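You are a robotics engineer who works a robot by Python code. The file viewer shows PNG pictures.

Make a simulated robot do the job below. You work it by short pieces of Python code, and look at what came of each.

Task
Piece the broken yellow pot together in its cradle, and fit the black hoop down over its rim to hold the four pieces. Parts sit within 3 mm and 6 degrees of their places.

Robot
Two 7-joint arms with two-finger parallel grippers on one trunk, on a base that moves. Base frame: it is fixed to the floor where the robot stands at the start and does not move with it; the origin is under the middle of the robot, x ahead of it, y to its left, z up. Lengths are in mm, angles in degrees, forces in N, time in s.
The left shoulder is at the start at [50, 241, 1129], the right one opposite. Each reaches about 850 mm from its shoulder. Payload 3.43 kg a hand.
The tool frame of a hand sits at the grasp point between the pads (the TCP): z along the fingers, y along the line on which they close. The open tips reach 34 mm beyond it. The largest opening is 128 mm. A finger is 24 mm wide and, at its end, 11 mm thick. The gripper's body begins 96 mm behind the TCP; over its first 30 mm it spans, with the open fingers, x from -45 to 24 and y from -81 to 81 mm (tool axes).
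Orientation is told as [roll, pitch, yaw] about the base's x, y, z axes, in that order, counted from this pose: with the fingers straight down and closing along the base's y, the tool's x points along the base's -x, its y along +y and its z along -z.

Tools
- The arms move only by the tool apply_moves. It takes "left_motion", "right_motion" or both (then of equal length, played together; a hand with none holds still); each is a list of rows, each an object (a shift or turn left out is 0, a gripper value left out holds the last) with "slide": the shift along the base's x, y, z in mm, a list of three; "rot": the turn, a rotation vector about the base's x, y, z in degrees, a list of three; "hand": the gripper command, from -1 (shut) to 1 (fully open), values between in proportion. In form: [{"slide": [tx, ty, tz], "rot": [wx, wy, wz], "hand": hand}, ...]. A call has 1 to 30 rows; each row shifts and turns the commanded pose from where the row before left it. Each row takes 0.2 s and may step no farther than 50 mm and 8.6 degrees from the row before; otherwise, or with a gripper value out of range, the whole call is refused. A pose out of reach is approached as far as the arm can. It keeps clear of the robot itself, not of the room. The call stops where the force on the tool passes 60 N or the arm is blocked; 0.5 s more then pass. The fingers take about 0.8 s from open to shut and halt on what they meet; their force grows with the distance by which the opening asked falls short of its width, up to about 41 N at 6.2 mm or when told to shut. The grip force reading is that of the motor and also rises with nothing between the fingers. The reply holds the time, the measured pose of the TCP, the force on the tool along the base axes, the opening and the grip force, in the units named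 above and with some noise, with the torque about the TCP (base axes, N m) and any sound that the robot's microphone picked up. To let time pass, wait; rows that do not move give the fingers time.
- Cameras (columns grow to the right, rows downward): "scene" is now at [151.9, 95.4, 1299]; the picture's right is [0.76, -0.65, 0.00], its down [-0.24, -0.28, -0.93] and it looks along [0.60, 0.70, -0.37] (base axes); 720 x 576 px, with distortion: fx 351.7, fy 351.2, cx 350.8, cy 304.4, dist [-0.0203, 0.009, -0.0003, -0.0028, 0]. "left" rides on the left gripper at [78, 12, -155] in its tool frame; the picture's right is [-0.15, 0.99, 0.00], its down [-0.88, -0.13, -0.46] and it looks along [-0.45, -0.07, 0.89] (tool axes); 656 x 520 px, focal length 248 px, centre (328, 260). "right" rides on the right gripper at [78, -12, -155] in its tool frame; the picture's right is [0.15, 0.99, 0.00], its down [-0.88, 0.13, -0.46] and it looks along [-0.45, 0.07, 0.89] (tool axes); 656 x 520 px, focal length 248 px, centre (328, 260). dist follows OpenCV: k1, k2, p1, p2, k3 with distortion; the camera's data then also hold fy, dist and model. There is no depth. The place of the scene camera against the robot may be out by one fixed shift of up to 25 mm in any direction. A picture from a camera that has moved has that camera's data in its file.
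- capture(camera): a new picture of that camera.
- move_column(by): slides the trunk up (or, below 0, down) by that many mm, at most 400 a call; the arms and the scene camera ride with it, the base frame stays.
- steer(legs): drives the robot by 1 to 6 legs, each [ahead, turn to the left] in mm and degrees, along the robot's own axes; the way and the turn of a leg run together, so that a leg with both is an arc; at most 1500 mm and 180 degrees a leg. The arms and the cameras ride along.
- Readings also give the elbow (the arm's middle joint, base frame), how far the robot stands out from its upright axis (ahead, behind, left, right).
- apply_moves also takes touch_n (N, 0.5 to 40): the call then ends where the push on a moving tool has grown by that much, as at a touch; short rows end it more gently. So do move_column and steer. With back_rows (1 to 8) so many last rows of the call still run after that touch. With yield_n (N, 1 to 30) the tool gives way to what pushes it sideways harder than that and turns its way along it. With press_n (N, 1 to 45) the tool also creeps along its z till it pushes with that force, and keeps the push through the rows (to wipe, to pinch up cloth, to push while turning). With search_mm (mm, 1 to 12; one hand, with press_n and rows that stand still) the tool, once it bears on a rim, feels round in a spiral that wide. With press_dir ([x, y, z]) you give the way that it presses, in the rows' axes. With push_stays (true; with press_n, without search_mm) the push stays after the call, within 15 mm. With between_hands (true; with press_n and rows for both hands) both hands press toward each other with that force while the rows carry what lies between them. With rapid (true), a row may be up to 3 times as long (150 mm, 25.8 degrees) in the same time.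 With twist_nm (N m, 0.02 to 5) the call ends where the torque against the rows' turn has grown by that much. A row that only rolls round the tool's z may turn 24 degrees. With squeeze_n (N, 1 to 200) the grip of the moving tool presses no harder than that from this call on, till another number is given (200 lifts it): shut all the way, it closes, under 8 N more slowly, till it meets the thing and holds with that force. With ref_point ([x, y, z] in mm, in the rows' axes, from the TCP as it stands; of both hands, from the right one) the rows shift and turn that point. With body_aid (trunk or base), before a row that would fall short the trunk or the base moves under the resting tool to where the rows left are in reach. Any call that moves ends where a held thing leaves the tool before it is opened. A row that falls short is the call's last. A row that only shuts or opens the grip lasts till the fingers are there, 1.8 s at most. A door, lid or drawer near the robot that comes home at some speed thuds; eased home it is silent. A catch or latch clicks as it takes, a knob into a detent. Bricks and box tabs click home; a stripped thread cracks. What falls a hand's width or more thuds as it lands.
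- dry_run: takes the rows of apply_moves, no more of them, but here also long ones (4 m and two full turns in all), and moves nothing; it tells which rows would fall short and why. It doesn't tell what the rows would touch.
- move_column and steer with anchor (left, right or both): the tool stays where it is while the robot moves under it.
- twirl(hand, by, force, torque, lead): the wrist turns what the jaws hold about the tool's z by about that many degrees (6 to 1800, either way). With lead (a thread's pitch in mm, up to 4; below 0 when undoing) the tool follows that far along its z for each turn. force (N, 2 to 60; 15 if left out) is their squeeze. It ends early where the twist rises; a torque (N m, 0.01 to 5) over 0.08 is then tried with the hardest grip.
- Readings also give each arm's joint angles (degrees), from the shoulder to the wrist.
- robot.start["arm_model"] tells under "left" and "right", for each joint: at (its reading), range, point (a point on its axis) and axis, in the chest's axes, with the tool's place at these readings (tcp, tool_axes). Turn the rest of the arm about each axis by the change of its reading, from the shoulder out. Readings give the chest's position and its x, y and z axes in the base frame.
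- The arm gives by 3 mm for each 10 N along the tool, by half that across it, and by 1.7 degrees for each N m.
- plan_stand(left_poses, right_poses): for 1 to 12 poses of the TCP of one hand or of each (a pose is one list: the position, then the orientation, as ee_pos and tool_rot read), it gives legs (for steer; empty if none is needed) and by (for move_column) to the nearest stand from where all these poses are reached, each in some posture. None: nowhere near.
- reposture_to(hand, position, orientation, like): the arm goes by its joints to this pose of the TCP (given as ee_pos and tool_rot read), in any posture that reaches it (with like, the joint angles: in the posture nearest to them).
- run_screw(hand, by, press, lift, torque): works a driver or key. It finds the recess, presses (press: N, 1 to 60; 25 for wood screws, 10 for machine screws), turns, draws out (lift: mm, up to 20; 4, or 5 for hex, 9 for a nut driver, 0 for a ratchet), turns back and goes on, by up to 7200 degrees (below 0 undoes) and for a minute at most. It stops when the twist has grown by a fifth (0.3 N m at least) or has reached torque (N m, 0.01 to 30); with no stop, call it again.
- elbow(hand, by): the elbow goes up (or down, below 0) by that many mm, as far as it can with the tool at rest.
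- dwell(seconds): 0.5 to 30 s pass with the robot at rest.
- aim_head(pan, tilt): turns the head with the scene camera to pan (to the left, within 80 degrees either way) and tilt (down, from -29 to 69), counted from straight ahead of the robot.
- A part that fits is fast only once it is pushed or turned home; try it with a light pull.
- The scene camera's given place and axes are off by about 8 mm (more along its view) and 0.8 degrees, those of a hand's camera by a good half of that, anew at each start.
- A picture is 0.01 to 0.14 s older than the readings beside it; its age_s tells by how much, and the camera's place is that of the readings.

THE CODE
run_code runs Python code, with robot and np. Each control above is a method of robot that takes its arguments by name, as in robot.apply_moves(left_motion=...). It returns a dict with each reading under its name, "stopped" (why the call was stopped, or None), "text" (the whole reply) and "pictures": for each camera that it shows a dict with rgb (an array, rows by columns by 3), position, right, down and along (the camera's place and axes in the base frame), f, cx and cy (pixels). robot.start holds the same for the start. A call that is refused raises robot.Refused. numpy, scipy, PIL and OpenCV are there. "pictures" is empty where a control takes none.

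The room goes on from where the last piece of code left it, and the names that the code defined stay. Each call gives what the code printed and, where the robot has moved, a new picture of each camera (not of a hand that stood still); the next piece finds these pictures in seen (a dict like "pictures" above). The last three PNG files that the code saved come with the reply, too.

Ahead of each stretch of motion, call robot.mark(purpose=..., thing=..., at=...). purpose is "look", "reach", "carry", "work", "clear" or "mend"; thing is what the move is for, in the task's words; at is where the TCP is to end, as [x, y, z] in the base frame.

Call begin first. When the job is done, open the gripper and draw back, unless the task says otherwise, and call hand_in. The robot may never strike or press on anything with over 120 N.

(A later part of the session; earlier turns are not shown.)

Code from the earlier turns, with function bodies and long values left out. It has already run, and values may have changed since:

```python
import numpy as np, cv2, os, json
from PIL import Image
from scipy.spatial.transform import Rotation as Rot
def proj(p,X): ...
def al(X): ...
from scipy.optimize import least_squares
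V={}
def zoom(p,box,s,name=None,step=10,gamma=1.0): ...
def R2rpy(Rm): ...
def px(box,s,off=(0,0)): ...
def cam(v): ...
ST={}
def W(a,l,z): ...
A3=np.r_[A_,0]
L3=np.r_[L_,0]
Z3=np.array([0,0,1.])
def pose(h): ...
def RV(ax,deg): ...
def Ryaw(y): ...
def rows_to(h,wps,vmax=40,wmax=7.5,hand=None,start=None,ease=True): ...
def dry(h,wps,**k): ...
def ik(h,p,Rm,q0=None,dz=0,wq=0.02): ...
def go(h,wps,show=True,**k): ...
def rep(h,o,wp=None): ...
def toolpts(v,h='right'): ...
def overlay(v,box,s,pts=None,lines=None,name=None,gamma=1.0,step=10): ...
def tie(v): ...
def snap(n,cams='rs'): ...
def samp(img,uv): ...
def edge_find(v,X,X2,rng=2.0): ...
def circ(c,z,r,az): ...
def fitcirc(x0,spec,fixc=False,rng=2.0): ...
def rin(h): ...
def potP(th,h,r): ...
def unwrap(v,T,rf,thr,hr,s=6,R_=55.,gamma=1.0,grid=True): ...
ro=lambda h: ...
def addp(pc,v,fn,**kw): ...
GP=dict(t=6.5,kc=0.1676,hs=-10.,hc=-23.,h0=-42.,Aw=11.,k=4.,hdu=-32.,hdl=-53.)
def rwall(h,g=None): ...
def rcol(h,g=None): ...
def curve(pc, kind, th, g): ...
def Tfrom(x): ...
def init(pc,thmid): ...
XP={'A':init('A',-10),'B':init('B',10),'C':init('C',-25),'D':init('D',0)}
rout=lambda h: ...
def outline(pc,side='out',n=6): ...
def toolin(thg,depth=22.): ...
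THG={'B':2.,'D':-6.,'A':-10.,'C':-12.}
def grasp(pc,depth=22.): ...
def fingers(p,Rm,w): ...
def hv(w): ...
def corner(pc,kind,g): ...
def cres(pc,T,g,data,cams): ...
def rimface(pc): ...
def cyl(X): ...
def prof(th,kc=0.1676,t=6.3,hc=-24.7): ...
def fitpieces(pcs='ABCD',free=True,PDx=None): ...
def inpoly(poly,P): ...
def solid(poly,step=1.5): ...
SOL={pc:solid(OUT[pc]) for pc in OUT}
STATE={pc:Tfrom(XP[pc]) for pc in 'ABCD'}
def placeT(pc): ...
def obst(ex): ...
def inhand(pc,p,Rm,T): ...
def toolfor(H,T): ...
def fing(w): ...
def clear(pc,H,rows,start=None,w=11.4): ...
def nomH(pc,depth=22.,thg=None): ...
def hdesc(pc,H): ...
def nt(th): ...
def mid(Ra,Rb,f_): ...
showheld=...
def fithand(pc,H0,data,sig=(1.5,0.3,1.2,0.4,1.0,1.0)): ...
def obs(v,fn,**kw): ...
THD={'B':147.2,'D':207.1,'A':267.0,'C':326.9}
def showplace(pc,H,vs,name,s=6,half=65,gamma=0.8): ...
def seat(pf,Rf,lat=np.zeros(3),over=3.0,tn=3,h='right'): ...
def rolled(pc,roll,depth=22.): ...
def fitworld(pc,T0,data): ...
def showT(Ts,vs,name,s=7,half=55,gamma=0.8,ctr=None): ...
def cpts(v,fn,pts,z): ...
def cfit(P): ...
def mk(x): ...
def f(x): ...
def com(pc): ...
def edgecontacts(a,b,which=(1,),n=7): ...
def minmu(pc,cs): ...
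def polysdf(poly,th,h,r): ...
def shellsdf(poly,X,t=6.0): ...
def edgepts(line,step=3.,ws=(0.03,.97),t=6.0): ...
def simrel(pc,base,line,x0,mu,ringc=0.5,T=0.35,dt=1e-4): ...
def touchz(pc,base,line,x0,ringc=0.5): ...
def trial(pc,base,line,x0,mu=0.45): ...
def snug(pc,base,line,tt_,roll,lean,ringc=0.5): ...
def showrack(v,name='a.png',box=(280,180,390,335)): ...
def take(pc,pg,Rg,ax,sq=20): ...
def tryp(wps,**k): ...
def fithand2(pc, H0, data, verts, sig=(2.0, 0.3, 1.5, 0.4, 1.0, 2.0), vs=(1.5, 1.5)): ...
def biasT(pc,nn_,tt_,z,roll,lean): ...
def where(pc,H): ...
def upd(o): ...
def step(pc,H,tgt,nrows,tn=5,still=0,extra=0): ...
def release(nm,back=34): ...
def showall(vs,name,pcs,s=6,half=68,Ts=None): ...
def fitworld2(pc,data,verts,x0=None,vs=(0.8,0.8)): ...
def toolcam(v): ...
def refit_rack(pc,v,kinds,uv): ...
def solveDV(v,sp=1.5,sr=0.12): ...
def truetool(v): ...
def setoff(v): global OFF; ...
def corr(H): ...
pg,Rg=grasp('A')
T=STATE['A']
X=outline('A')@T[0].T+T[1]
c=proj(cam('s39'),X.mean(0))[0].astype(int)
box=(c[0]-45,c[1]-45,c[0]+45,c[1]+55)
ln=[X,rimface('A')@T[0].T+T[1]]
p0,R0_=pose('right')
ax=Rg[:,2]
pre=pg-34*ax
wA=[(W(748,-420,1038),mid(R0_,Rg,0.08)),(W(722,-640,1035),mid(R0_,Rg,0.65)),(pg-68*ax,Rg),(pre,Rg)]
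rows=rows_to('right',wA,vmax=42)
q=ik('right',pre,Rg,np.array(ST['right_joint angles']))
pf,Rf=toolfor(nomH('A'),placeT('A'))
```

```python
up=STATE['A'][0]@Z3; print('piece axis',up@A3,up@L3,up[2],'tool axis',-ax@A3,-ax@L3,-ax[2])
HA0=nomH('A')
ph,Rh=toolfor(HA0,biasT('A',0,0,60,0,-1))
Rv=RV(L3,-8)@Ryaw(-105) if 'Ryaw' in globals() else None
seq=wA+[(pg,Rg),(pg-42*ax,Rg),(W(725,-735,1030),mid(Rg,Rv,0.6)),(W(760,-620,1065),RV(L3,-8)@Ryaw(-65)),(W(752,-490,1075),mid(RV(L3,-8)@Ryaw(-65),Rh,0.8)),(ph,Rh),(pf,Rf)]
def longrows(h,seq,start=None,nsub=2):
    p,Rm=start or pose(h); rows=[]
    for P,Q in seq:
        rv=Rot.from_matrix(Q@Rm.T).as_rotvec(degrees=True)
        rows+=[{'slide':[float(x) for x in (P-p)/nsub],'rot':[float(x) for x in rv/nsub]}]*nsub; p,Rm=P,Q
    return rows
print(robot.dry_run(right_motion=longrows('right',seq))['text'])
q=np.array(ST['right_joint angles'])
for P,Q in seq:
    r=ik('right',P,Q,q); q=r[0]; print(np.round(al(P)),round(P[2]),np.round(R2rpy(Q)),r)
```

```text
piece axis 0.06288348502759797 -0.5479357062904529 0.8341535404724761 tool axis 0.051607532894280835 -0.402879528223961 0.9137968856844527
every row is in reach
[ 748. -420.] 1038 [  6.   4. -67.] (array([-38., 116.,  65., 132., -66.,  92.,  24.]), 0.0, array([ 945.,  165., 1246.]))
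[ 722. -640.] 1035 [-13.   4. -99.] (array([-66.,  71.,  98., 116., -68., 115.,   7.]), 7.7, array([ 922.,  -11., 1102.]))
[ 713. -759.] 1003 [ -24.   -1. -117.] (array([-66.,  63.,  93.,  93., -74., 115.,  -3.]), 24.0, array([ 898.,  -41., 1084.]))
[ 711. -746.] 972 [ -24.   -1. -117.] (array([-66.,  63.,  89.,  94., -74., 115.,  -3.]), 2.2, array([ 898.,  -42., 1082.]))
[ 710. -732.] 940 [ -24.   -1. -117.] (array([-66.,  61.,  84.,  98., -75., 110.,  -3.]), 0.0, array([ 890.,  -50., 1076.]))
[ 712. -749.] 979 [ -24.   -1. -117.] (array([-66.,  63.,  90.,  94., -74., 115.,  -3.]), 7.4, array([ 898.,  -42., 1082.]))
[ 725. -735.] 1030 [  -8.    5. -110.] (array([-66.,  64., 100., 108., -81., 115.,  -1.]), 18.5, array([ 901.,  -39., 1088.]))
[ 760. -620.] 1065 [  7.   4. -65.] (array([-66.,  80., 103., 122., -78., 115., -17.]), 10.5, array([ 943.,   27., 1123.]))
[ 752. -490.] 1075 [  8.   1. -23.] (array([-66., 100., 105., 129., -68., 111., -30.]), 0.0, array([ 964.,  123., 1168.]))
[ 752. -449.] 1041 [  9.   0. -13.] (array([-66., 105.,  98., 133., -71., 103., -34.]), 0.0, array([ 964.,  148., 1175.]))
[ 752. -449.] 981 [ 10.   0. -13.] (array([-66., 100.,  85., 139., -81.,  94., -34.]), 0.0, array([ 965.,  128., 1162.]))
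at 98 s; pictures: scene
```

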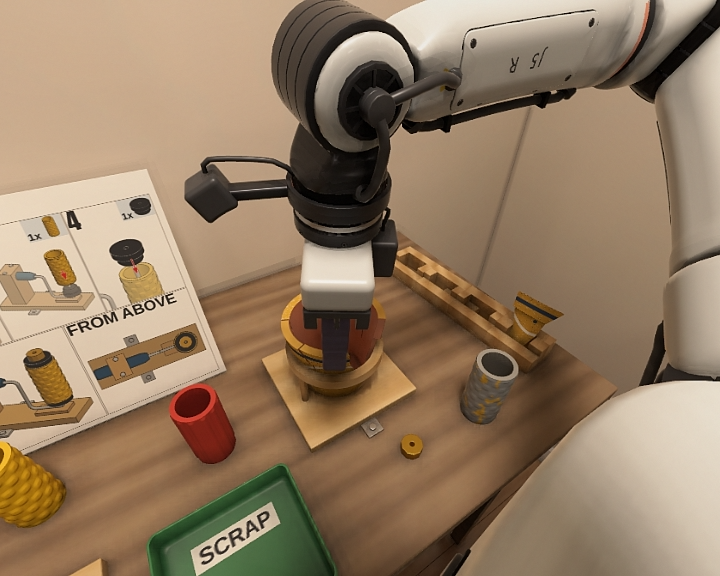

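```python
print(ST['trunk travel left (down, up)'])
for dz in (40,80):
    q=np.array(ST['right_joint angles']); print(dz)
    for P,Q in seq:
        r=ik('right',P-dz*Z3,Q,q); q=r[0]; print(np.round(al(P)),round(P[2]),np.round(R2rpy(Q)),r[:2])
print([ (v,V[v]['st']['chest position'][2],V[v]['st']['right_joint angles']) for v in ['r6','r8','r9','r15','r17'] if 'st' in V[v]])
```

```text
[-304.0, 97.0]
40
[ 748. -420.] 1038 [  6.   4. -67.] (array([-42., 114.,  61., 136., -73.,  88.,  26.]), 0.0)
[ 722. -640.] 1035 [-13.   4. -99.] (array([-56.,  68.,  85., 118., -74., 115.,   6.]), 0.0)
[ 713. -759.] 1003 [ -24.   -1. -117.] (array([-66.,  64.,  88.,  91., -76., 115.,  -6.]), 0.1)
[ 711. -746.] 972 [ -24.   -1. -117.] (array([-66.,  61.,  82.,  95., -76., 110.,  -6.]), 0.0)
[ 710. -732.] 940 [ -24.   -1. -117.] (array([-66.,  59.,  77.,  98., -77., 104.,  -6.]), 0.0)
[ 712. -749.] 979 [ -24.   -1. -117.] (array([-66.,  62.,  84.,  94., -76., 111.,  -6.]), 0.0)
[ 725. -735.] 1030 [  -8.    5. -110.] (array([-65.,  63.,  94., 108., -83., 114.,  -2.]), 0.0)
[ 760. -620.] 1065 [  7.   4. -65.] (array([-63.,  78.,  95., 125., -82., 112., -18.]), 0.0)
[ 752. -490.] 1075 [  8.   1. -23.] (array([-64.,  96.,  95., 133., -73., 105., -31.]), 0.0)
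[ 752. -449.] 1041 [  9.   0. -13.] (array([-66., 102.,  89., 137., -77.,  97., -34.]), 0.0)
[ 752. -449.] 981 [ 10.   0. -13.] (array([-66.,  99.,  75., 141., -88.,  87., -34.]), 0.0)
80
[ 748. -420.] 1038 [  6.   4. -67.] (array([-47., 114.,  57., 138., -80.,  83.,  28.]), 0.0)
[ 722. -640.] 1035 [-13.   4. -99.] (array([-52.,  64.,  76., 120., -80., 112.,   3.]), 0.0)
[ 713. -759.] 1003 [ -24.   -1. -117.] (array([-54.,  60.,  77.,  92., -82., 115.,  -8.]), 0.0)
[ 711. -746.] 972 [ -24.   -1. -117.] (array([-54.,  58.,  72.,  95., -83., 110.,  -8.]), 0.0)
[ 710. -732.] 940 [ -24.   -1. -117.] (array([-54.,  56.,  67.,  97., -85., 105.,  -8.]), 0.0)
[ 712. -749.] 979 [ -24.   -1. -117.] (array([-54.,  58.,  73.,  94., -83., 111.,  -8.]), 0.0)
[ 725. -735.] 1030 [  -8.    5. -110.] (array([-54.,  59.,  82., 110., -90., 114.,  -4.]), 0.0)
[ 760. -620.] 1065 [  7.   4. -65.] (array([-54.,  74.,  79., 128., -88., 109., -19.]), 0.0)
[ 752. -490.] 1075 [  8.   1. -23.] (array([-56.,  93.,  79., 137., -79.,  99., -32.]), 0.0)
[ 752. -449.] 1041 [  9.   0. -13.] (array([-62., 101.,  75., 139., -84.,  90., -34.]), 0.0)
[ 752. -449.] 981 [ 10.   0. -13.] (array([-66.,  99.,  65., 142., -97.,  81., -33.]), 0.0)
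[('r6', 1129.1, [120.3, 100.5, -99.6, 71.8, -71.2, 113.8, -0.3]), ('r8', 1129.8, [121.6, 104.2, -108.2, 77.3, -68.8, 106.4, 0.6]), ('r9', 1129.8, [121.8, 101.2, -102.0, 70.4, -70.2, 113.8, -1.0]), ('r15', 1130.9, [-21.9, 82.4, 41.8, 65.3, -73.1, 107.8, -18.8]), ('r17', 1130.9, [-20.9, 83.2, 41.8, 63.7, -73.2, 109.7, -19.2])]
at 98 s; pictures: none, as the robot has not moved
```

```python
robot.mark(purpose="reach",thing="fourth pot piece",at=[float(x) for x in pg])
o=upd(robot.move_column(by=40)); rep('right',o)
p0,R0_=pose('right')
wA=[(W(728,-630,1035),mid(R0_,Rg,0.6)),(pg-62*ax,Rg),(pre,Rg)]
rows=rows_to('right',wA,vmax=42); clear('none',None,rows,w=30)
r=robot.dry_run(right_motion=rows)['text']; print(r)
if r.startswith('every'):
    o=go('right',wA,vmax=42); snap(40); showrack('r40',box=(270,180,400,335))
```

```text
t=99.5 stop=None pos=[ 739.8  419.8 1051. ] rpy=[8.5, 2.7, -62.8] F=[-0.1, 0.0, -0.6] T=[-0.02, -0.03, -0.02] w=29.7 g=0.0 q=[-42.7, 121.3, 64.1, 133.8, -71.4, 87.2, 25.6] chest=[412.2, 168.5, 1169.4]
[[ 0.   0.   0.   0.   0.   0.   0.   0.   0.   0.   0.   0.   0.   0.   0.   0.   0.   0.   0.   0.   0.   0. ]
 [47.4 47.3 47.6 50.  48.8 50.8 58.4 66.1 76.  72.7 70.7 70.9 73.7 73.6 58.7 50.5 48.  48.7 43.2 35.7 24.9 15.2]
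 [ 0.   0.   0.   0.   0.   0.   0.   0.   0.   0.   0.   0.   0.   0.   0.   0.   0.   0.   0.   0.   0.   0. ]]
every row is in reach
t=102.1 stop=None pos=[1009.7  199.4  972.8] rpy=[-24.0, -1.0, -117.8] F=[0.3, -0.2, 0.2] T=[-0.01, 0.02, 0.0] w=29.7 g=0.2 q=[-58.0, 60.2, 79.3, 95.4, -79.1, 113.5, -4.7] chest=[411.8, 169.3, 1174.6] err=[-1.394  0.087  1.24 ] [ 0.044  0.04  -0.304]
  | right joints allow a turn about the tool's z of: [170.0, -160.0]
at 102 s; pictures: scene, right, left, a.png
```

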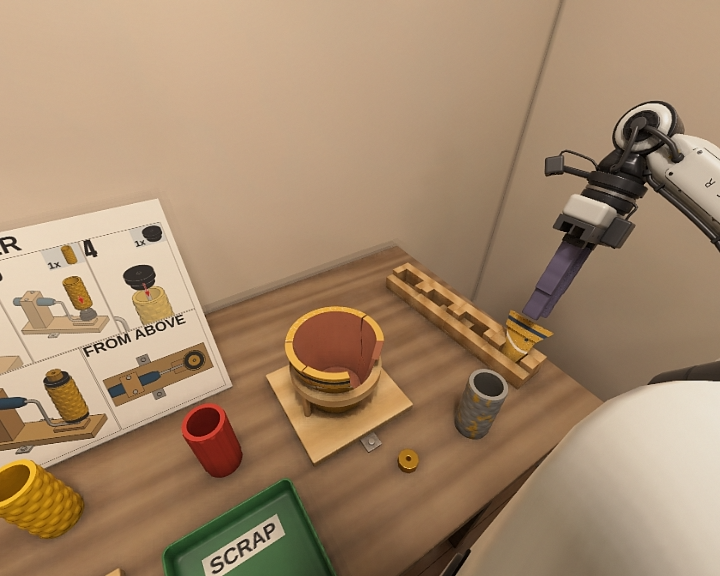

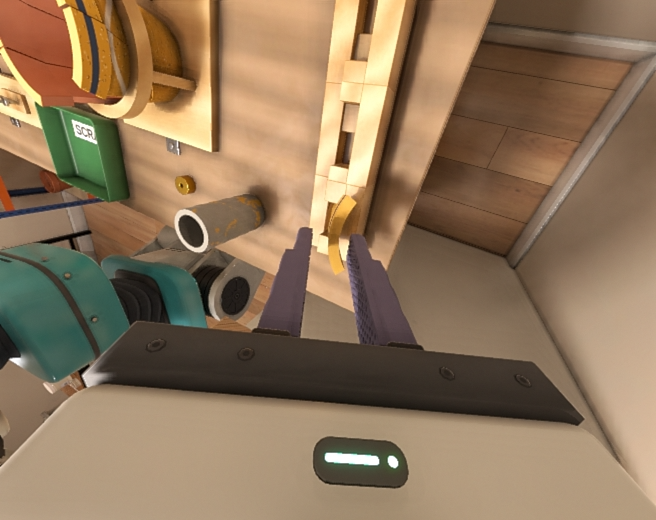

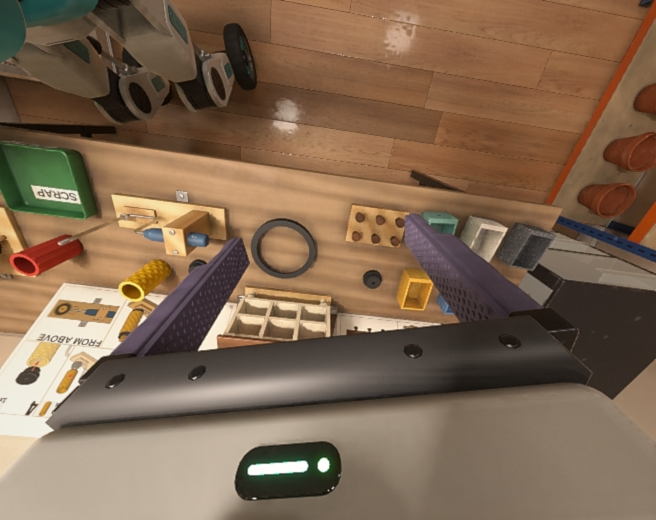

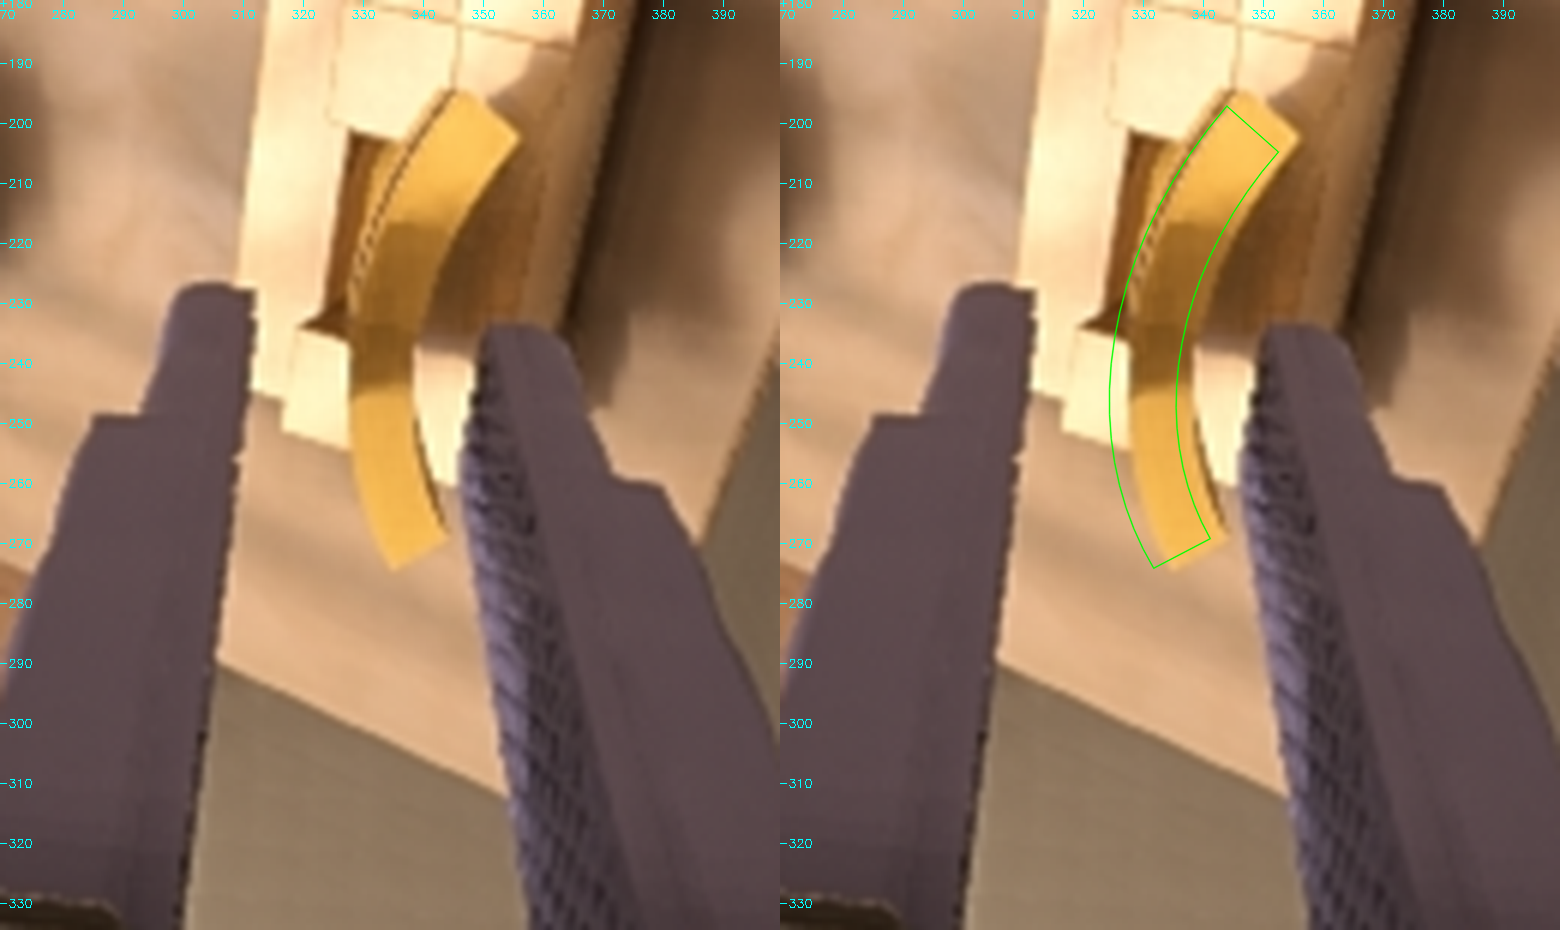

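```python
print(GP)
T=STATE['A']; X=outline('A')@T[0].T+T[1]
ims=[]
for v in ['s39','s40']:
    c=proj(cam(v),X.mean(0))[0].astype(int); box=(c[0]-30,c[1]-35,c[0]+40,c[1]+35); print(v,box)
    ims.append(np.vstack([zoom(V[v],box,11,gamma=.8),overlay(v,box,11,lines=[X],pts=curve('A','dot',[0],GP)@T[0].T+T[1],gamma=.8)]))
Image.fromarray(np.hstack(ims)).save('a.png')
Image.fromarray(zoom(V['r40'],(315,185,365,285),12)).save('b.png')
```

```text
{'t': 6.3, 'kc': 0.1676, 'hs': np.float64(-10.71120282719387), 'hc': np.float64(-24.545901267163604), 'h0': np.float64(-38.78235337439765), 'Aw': np.float64(10.518552487139715), 'k': 3.0, 'hdu': np.float64(-28.67513908815662), 'hdl': np.float64(-49.12389022174562), 'LA': np.float64(-43.262214994978905), 'RA': np.float64(24.845147995347535), 'LB': np.float64(-27.264747327951874), 'RB': np.float64(22.147044903336965), 'LC': np.float64(-33.66431563731332), 'RC': np.float64(15.800730069183802), 'LD': -37.4, 'RD': 15.3}
s39 (np.int64(494), np.int64(288), np.int64(564), np.int64(358))
s40 (np.int64(486), np.int64(306), np.int64(556), np.int64(376))
at 102 s; pictures: a.png, b.png
```

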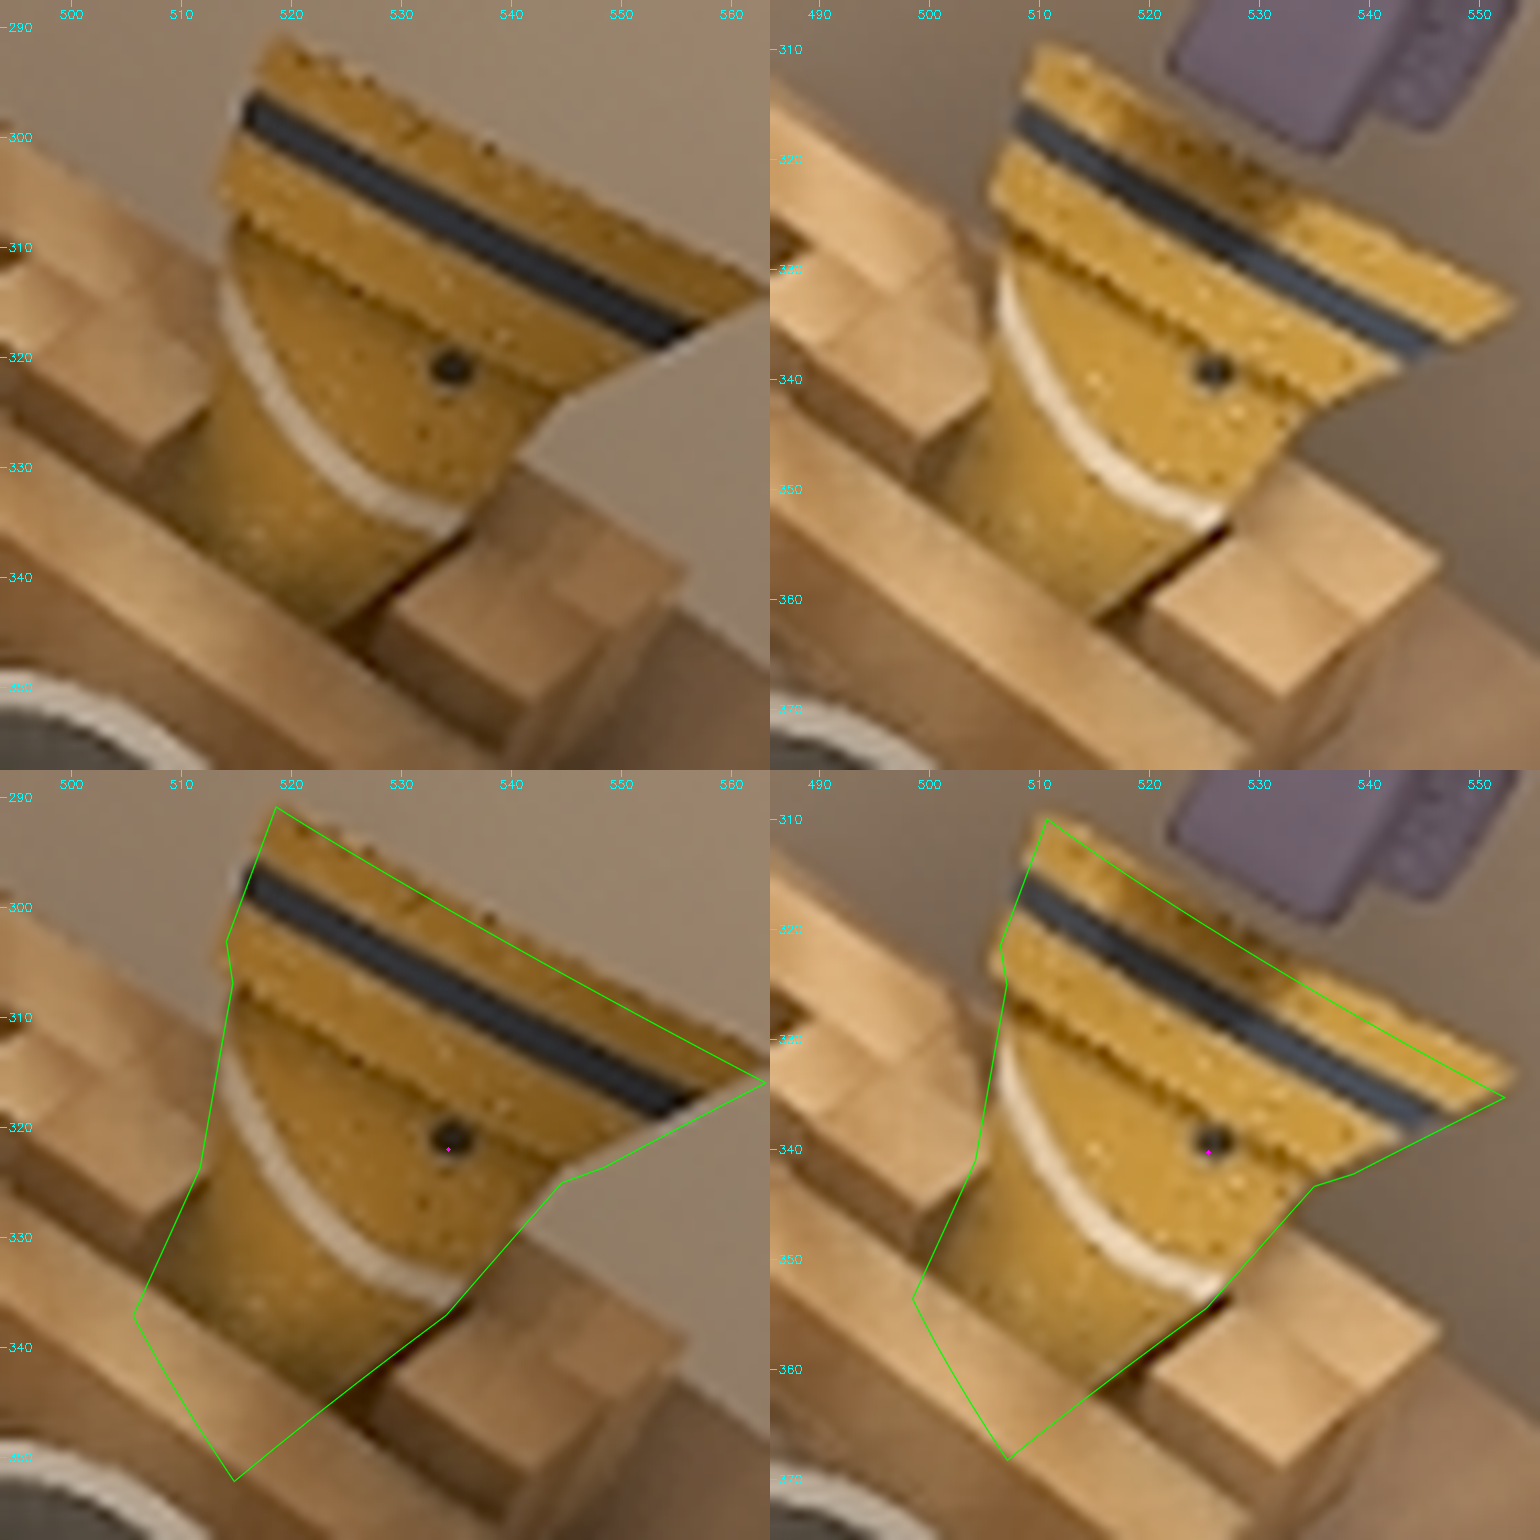

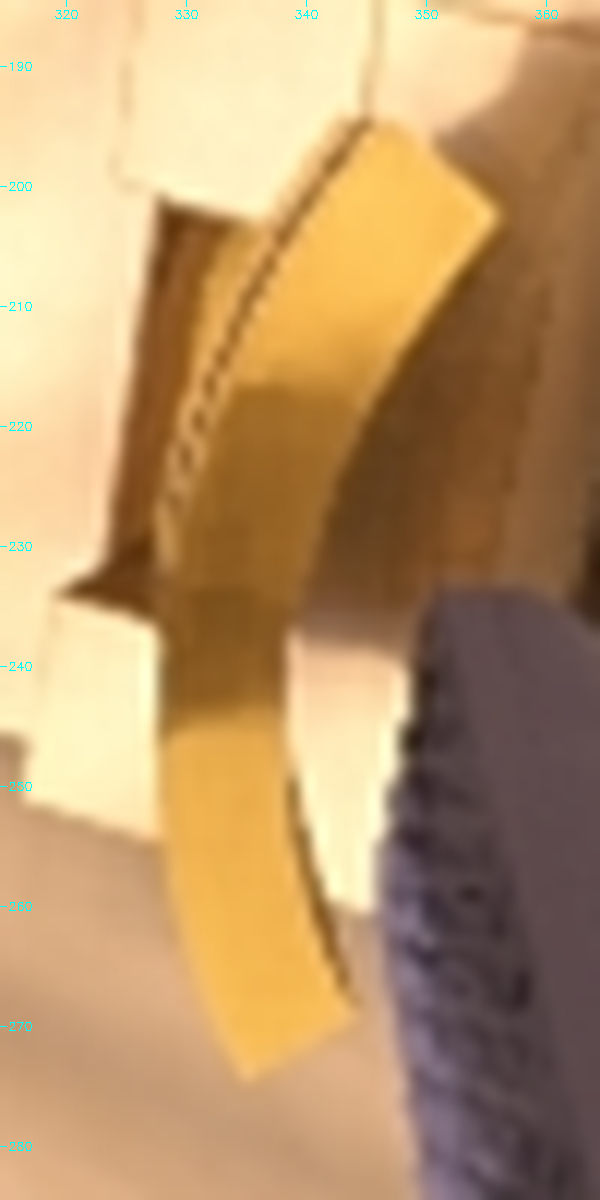

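```python
fr=px((315,185),12); f39=px((494,288),11); f40=px((486,306),11,(770,0))
def D_(v,f,**k):
    out=[]
    for kind,pts in k.items():
        if kind in('cL','cR','iL','iR'): out.append((v,kind,np.array(f(*pts))))
        elif kind=='dot': out.append((v,kind,np.array(f(*pts))))
        else: out+=[(v,kind,np.array(f(*q))) for q in pts]
    return out
dataA=D_('r40',fr,cL=(378,115),iL=(503,214),cR=(247,1084),iR=(357,1020))+D_('s39',f39,cL=(275,33),cR=(772,290),dot=(452,369),stripe=[(255,111),(400,188),(540,265),(670,336)],white=[(232,310),(262,385),(310,447),(370,497),(440,521)])+D_('s40',f40,cL=(1040,42),cR=(1516,303),dot=(1213,371),stripe=[(1022,117),(1150,194),(1290,274),(1420,346)],white=[(1008,310),(1035,385),(1080,446),(1140,492),(1205,516)])
```

```text
at 102 s; pictures: none, as the robot has not moved
```

```python
T0=STATE['A']; n_,t_=nt(THG['A']); cA=np.array([0,0,-12.])+58*n_
cams={v:cam(v) for v in ['r40','s39','s40']}
def mk(x):
    D=Rot.from_rotvec(np.radians(x[3]*n_+x[4]*t_+x[5]*Z3)).as_matrix(); Rm=T0[0]@D
    return Rm,T0[0]@(cA+x[0]*n_+x[1]*t_+x[2]*Z3)+T0[1]-Rm@cA
def f(x):
    g=dict(GP); g['LA']+=x[6]; g['RA']+=x[7]
    cs=dict(cams); cs['r40']=dict(cams['r40']); cs['r40']['position']=cams['r40']['position']+x[8:11]
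    return np.r_[0.4*x/[6,6,6,4,6,6,1,1,1.5,1.5,1.5],cres('A',mk(x),g,dataA,cs)]
s=least_squares(f,np.zeros(11),loss='soft_l1',f_scale=0.7); sd=np.sqrt(np.diag(np.linalg.inv(s.jac.T@s.jac)))*0.4
print(s.x.round(1),sd.round(1),np.std(s.fun[11:]).round(2)); print(s.fun[11:].round(1))
TA=mk(s.x); up=TA[0]@Z3; print('lean',np.degrees(np.arccos(up[2])))
TAh=(TA[0],TA[1]-s.x[8:11])
p_,Rt=toolin(THG['A']); print(al(TAh[0]@p_+TAh[1]),(TAh[0]@p_+TAh[1])[2],R2rpy(TAh[0]@Rt))
print('lowest',(SOL['A']@TA[0].T+TA[1])[:,2].min())
```

```text
[-0.8 -1.   1.4  2.  -3.4  0.4 -0.6  0.3 -1.1 -0.1 -1.1] [1.5 0.4 0.2 0.4 1.4 0.7 0.6 0.5 1.5 0.5 1.4] 0.3
[ 0.1 -0.1  0.1  0.1 -0.1 -0.2  0.4 -0.4 -0.2 -0.4 -0.1 -0.2  0.1 -0.   0.1  0.1  0.1  0.6 -0.4 -0.3 -0.1  0.   0.8  0.4 -0.8 -0.1 -0.1 -0.1  0.  -0.2 -0.4
 -0.   0.1  0.3  0.1  0.2 -0.2  0.5]
lean 36.94905130960713
[ 712.356 -735.404] 941.591870166137 [ -27.366   -2.423 -116.048]
lowest 848.9290243179706
at 102 s; pictures: none, as the robot has not moved
```

```python
STATE['A']=TAh; XP['A']=np.r_[TAh[1],Rot.from_matrix(TAh[0]).as_rotvec()]
pg,Rg=grasp('A'); ax=Rg[:,2]; print(al(pg),pg[2],R2rpy(Rg))
r=robot.dry_run(right_motion=longrows('right',[(pg-17*ax,Rg),(pg,Rg),(pg-42*ax,Rg)]))['text']; print(r)
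if r.startswith('every'):
    robot.mark(purpose="reach",thing="fourth pot piece",at=[float(x) for x in pg])
    HA=take('A',pg,Rg,ax); snap(41)
    if HA is not None: showheld('A',HA,['r41','s41'],'a.png')
```

```text
[ 712.356 -735.404] 941.591870166137 [ -27.366   -2.423 -116.048]
every row is in reach
t=103.9 stop=None pos=[1003.8  205.   941.9] rpy=[-27.3, -2.2, -115.9] F=[-0.2, 0.3, -0.3] T=[-0.02, 0.0, -0.06] w=29.7 g=0.0 q=[-57.4, 60.4, 72.0, 93.2, -77.9, 109.6, -8.3] chest=[411.8, 169.3, 1174.6] err=[ 0.818 -0.663  0.308] [ 0.171 -0.157  0.151]
  | right joints allow a turn about the tool's z of: [180.0, -160.0]
t=106.3 stop=None pos=[1004.4  204.5  940.3] rpy=[-27.1, -2.2, -116.0] F=[0.5, -1.1, 0.2] T=[-0.09, -0.13, -0.02] w=11.2 g=17.0 q=[-57.4, 60.4, 72.2, 93.2, -78.1, 109.7, -8.1] chest=[411.8, 169.3, 1174.6] err=[ 1.418 -1.163 -1.292] [ 0.083 -0.337  0.059]
  | right joints allow a turn about the tool's z of: [180.0, -160.0]
(array([ 0.3 , -2.29, -0.35]), array([ 0.27, -0.18,  0.14]))
r41 (np.int64(282), np.int64(178), np.int64(372), np.int64(288))
s41 (np.int64(471), np.int64(285), np.int64(561), np.int64(395))
at 106 s; pictures: scene, right, a.png
```

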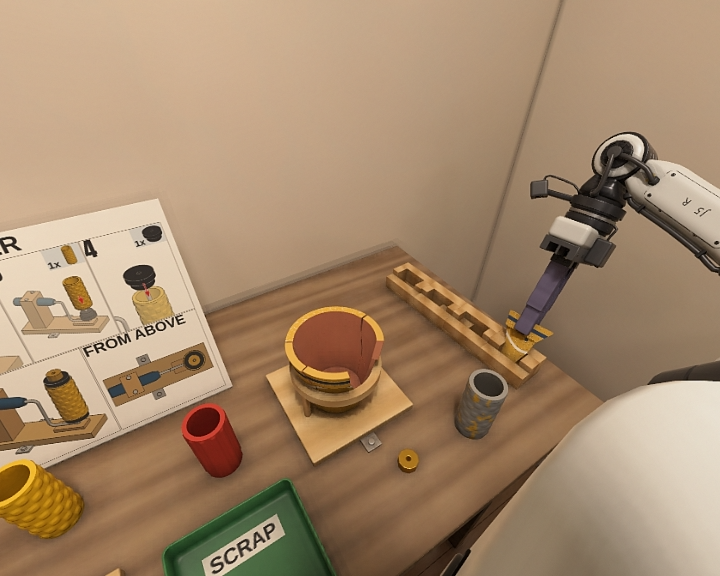

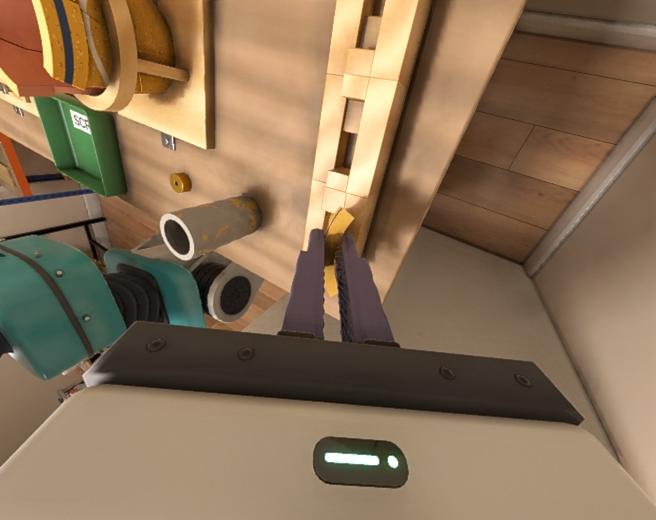

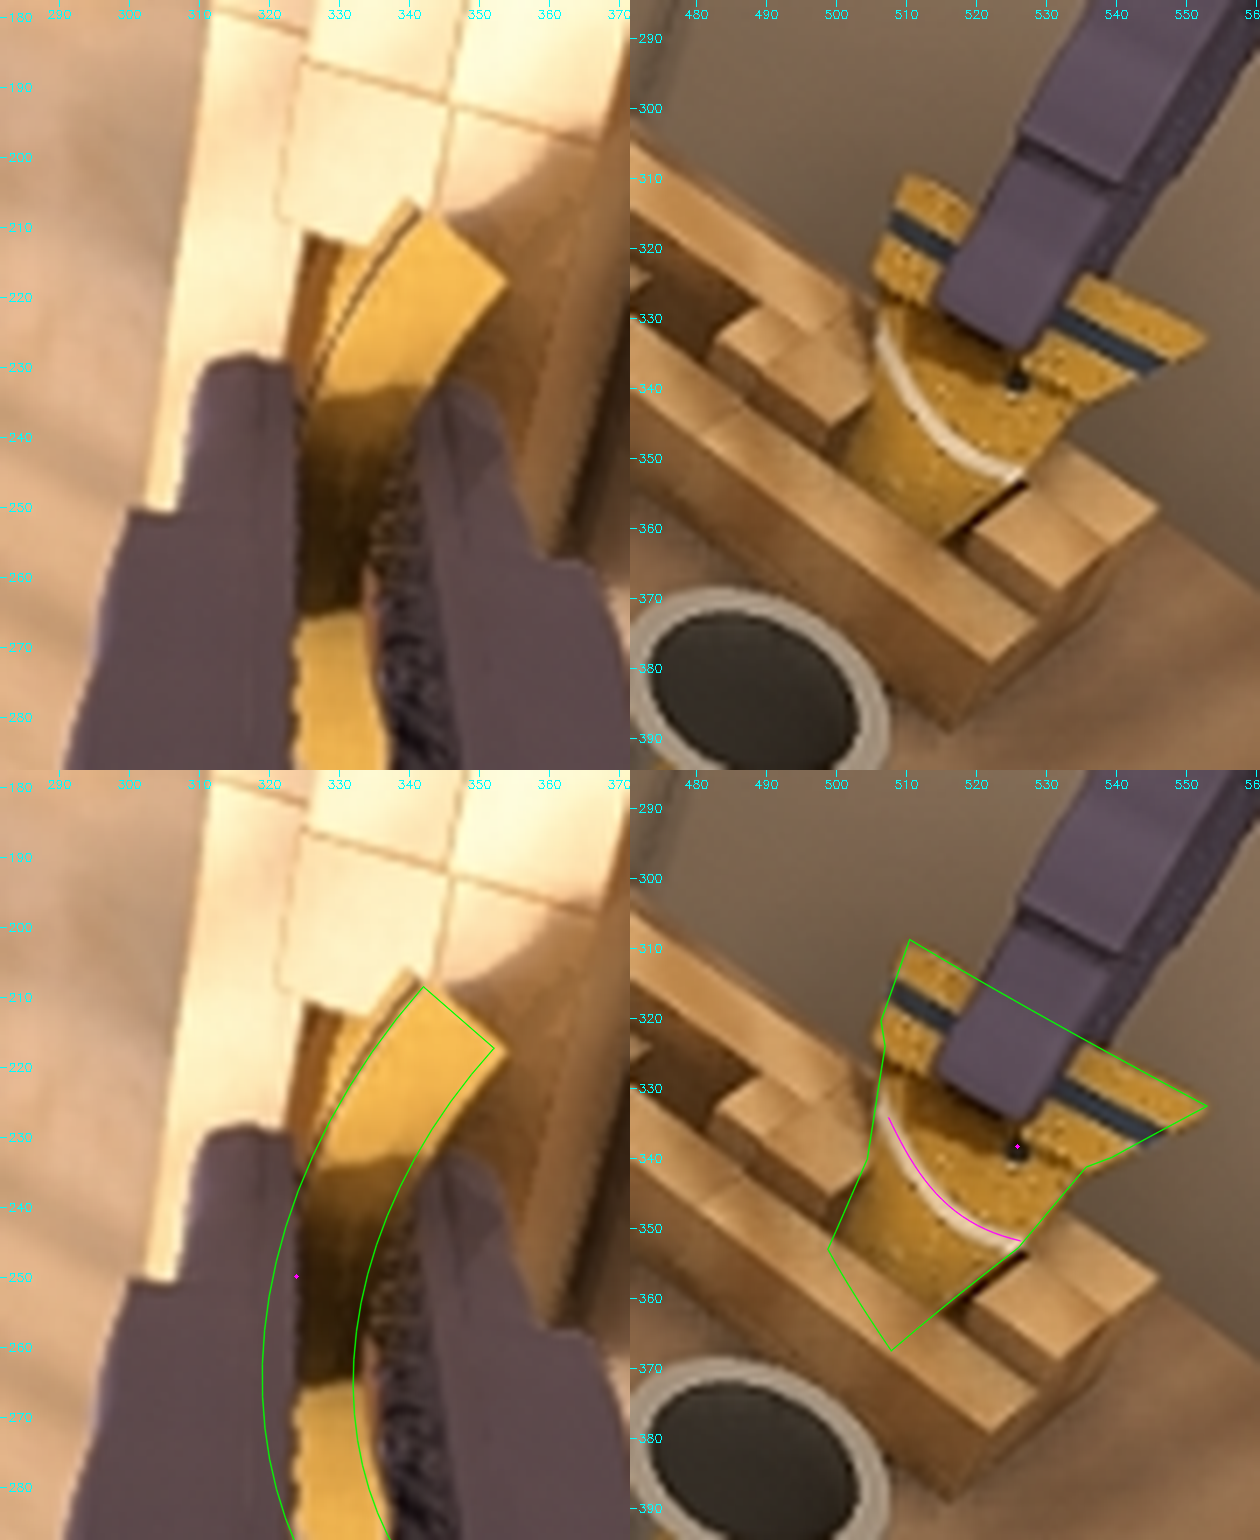

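```python
HA=(HA[0],HA[1]+np.array([0,2.0,0]))
p0,R0_=pose('right'); ph,Rh=toolfor(HA,biasT('A',0,0,60,0,-1))
robot.mark(purpose="carry",thing="fourth pot piece",at=[float(x) for x in toolfor(HA,placeT('A'))[0]])
o=go('right',[(p0-42*R0_[:,2],R0_)],vmax=14,touch_n=6); snap(42); showheld('A',HA,['r42','s42'],'a.png',half=62)
```

```text
t=108.5 stop=None pos=[1020.4  197.7  977.2] rpy=[-27.3, -2.3, -115.9] F=[-0.1, -0.1, -0.2] T=[0.01, -0.03, 0.02] w=11.2 g=17.6 q=[-57.0, 63.3, 77.9, 88.4, -77.5, 116.0, -8.8] chest=[411.9, 169.3, 1174.5] err=[-1.826  0.297 -0.461] [-0.002  0.223  0.092]
  | right joints allow a turn about the tool's z of: [180.0, -160.0]
r42 (np.int64(277), np.int64(172), np.int64(381), np.int64(296))
s42 (np.int64(477), np.int64(256), np.int64(581), np.int64(380))
at 108 s; pictures: scene, right, a.png
```

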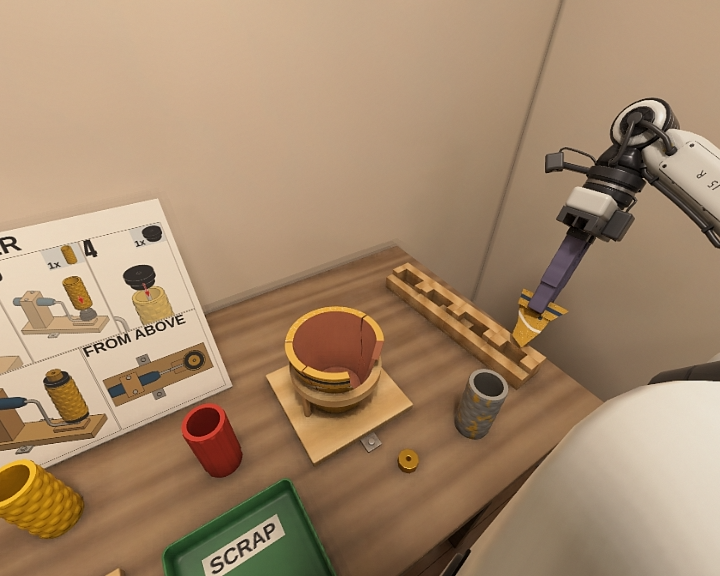

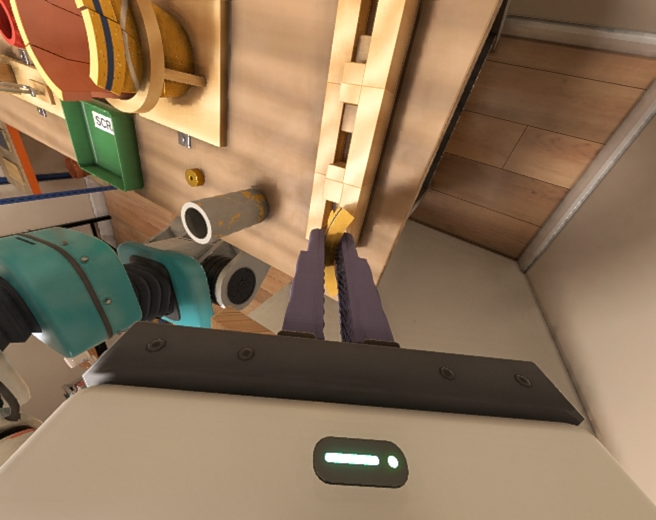

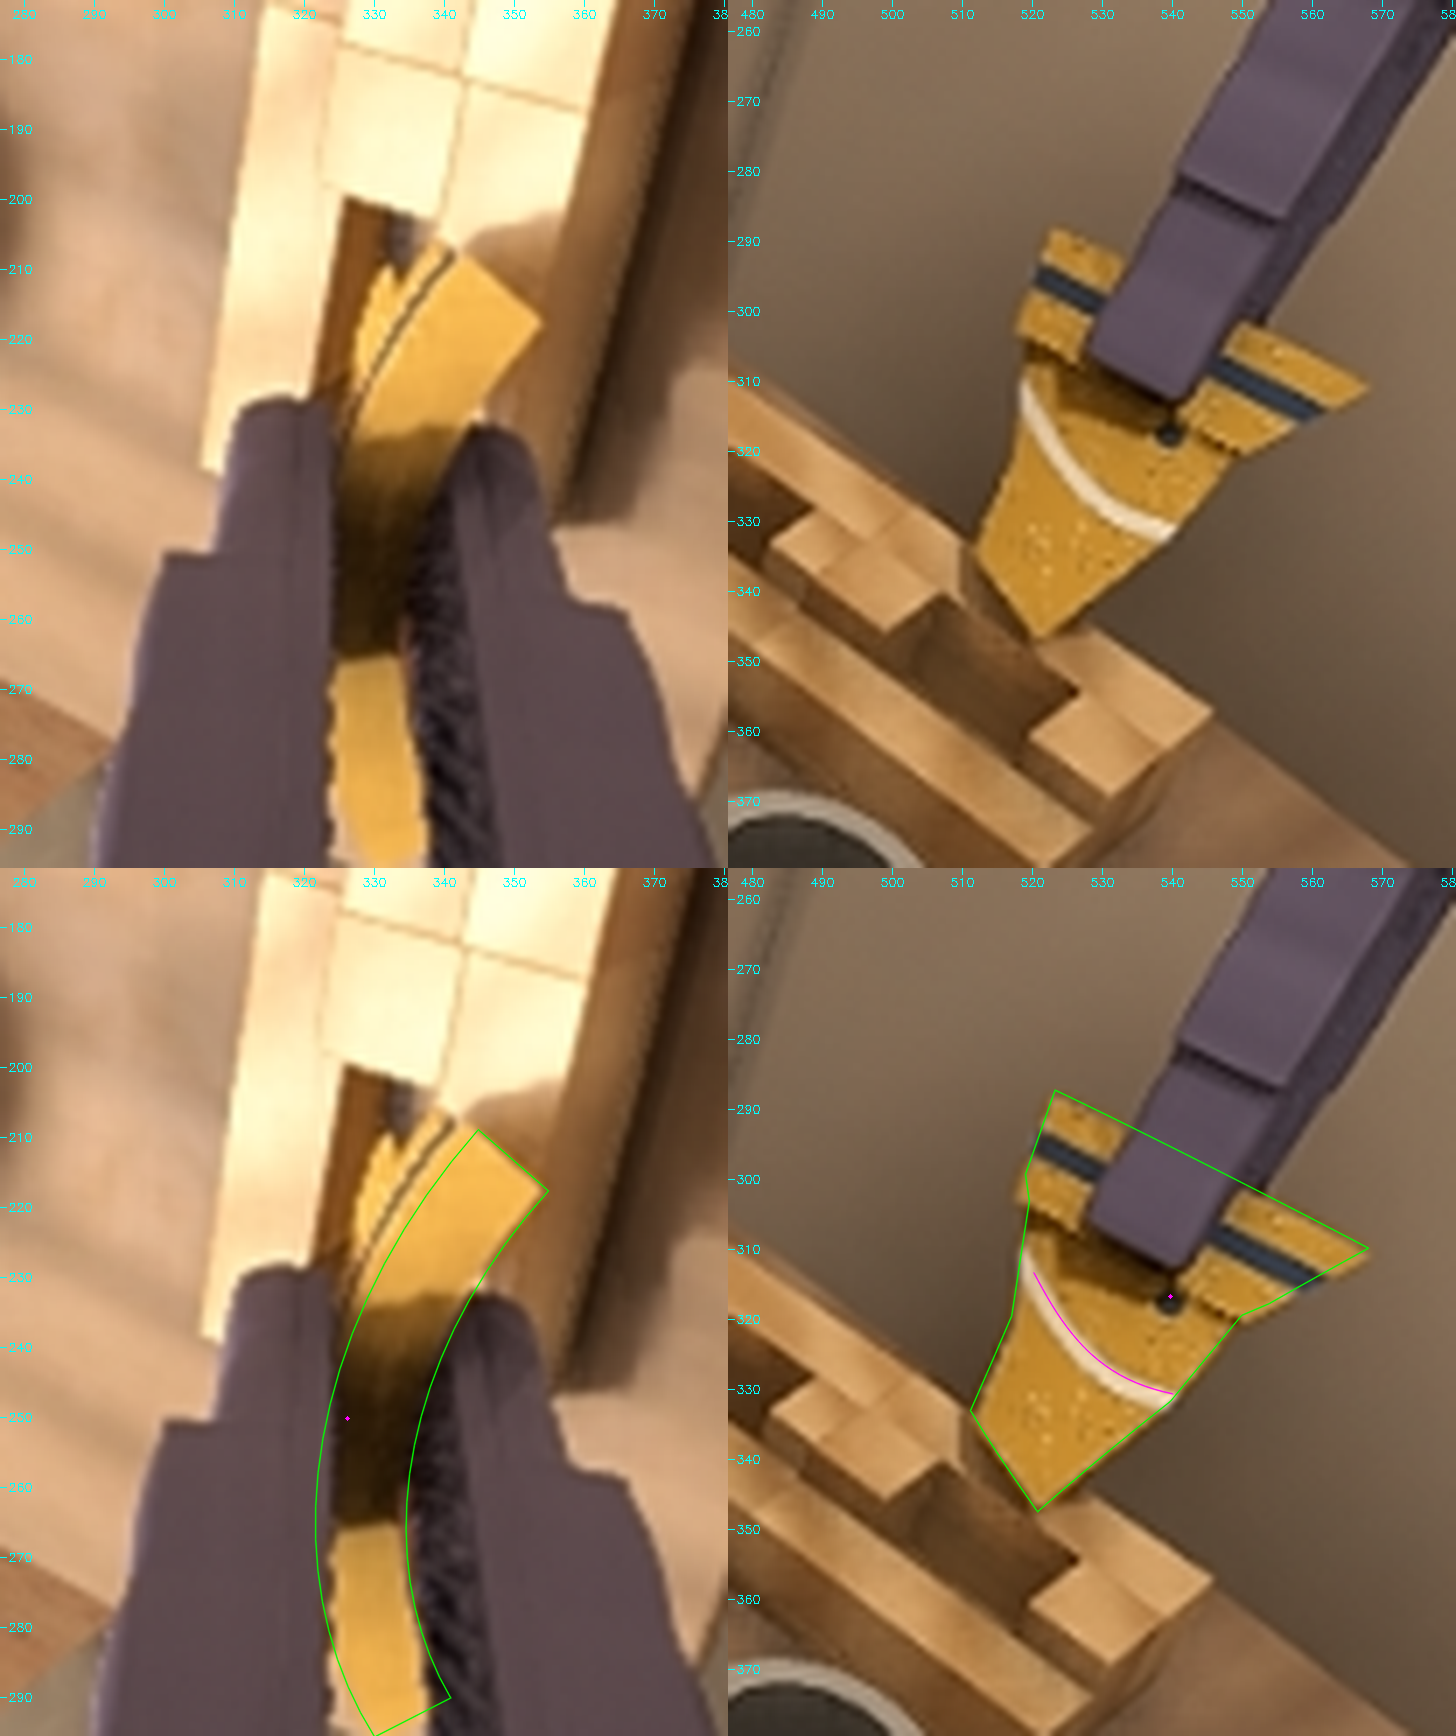

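```python
p0,R0_=pose('right'); nA,tA=nt(THD['A']+THG['A'])
ph,Rh=toolfor(HA,biasT('A',2,0,52,0,-1))
Rv=RV(L3,-8)@Ryaw(-100)
wC=[(W(722,-742,1025),mid(R0_,Rv,0.65)),(W(738,-620,1072),RV(L3,-8)@Ryaw(-58)),(ph+38*nA+26*Z3,mid(RV(L3,-8)@Ryaw(-58),Rh,0.93)),(ph+6*nA+9*Z3,Rh),(ph,Rh)]
rows=rows_to('right',wC,vmax=36,wmax=7.5); print(len(rows)); clear('A',HA,rows)
print(robot.dry_run(right_motion=rows)['text'])
q=np.array(ST['right_joint angles'])
for P,Q in wC:
    r=ik('right',P,Q,q); q=r[0]; print(np.round(al(P)),round(P[2]),np.round(R2rpy(Q)),r)
```

```text
18
[[119.3 121.6 125.5 129.5 133.  136.6 138.3 140.  137.2 134.5 129.9 125.7 120.3 115.4 109.8 104.8  99.5  95.   90.5  86.8  81.4  76.9  69.1  63.1  58.1  56.5
   50.   47.9  47.6  44.3  39.3  36.2  23.8  15.8  12.7   9.8]
 [135.2 136.2 137.7 139.7 141.  142.7 143.4 144.3 143.  141.7 138.7 136.2 132.4 129.4 125.7 122.8 119.6 117.1 114.1 111.8 108.4 105.8 101.5  98.5  96.1  91.2
   84.5  81.5  80.2  78.4  74.3  71.6  60.8  51.1  44.6  37.9]
 [889.4 892.7 899.2 906.  911.9 918.1 923.  928.  932.9 937.8 942.5 947.3 951.6 955.9 959.6 963.2 966.  968.7 970.3 971.9 972.1 972.4 972.  971.7 971.  970.3
  969.2 968.  966.4 964.9 962.8 960.8 954.  947.3 940.7 934.1]]
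every row is in reach
[ 722. -742.] 1025 [  -8.    5. -106.] (array([-63.,  62.,  92., 108., -85., 115.,  -8.]), 0.0, array([ 896.,  -42., 1116.]))
[ 738. -620.] 1072 [  7.   3. -58.] (array([-61.,  75.,  96., 129., -79., 115., -23.]), 0.0, array([ 933.,    8., 1147.]))
[ 715. -463.] 1059 [  9.   0. -16.] (array([-64.,  97.,  95., 142., -70., 101., -29.]), 0.0, array([ 965.,  112., 1203.]))
[ 745. -452.] 1042 [  9.   0. -13.] (array([-66., 101.,  90., 138., -77.,  97., -34.]), 0.0, array([ 966.,  129., 1206.]))
[ 751. -450.] 1033 [  9.   0. -13.] (array([-66., 101.,  87., 138., -79.,  95., -34.]), 0.0, array([ 966.,  131., 1206.]))
at 108 s; pictures: scene
```

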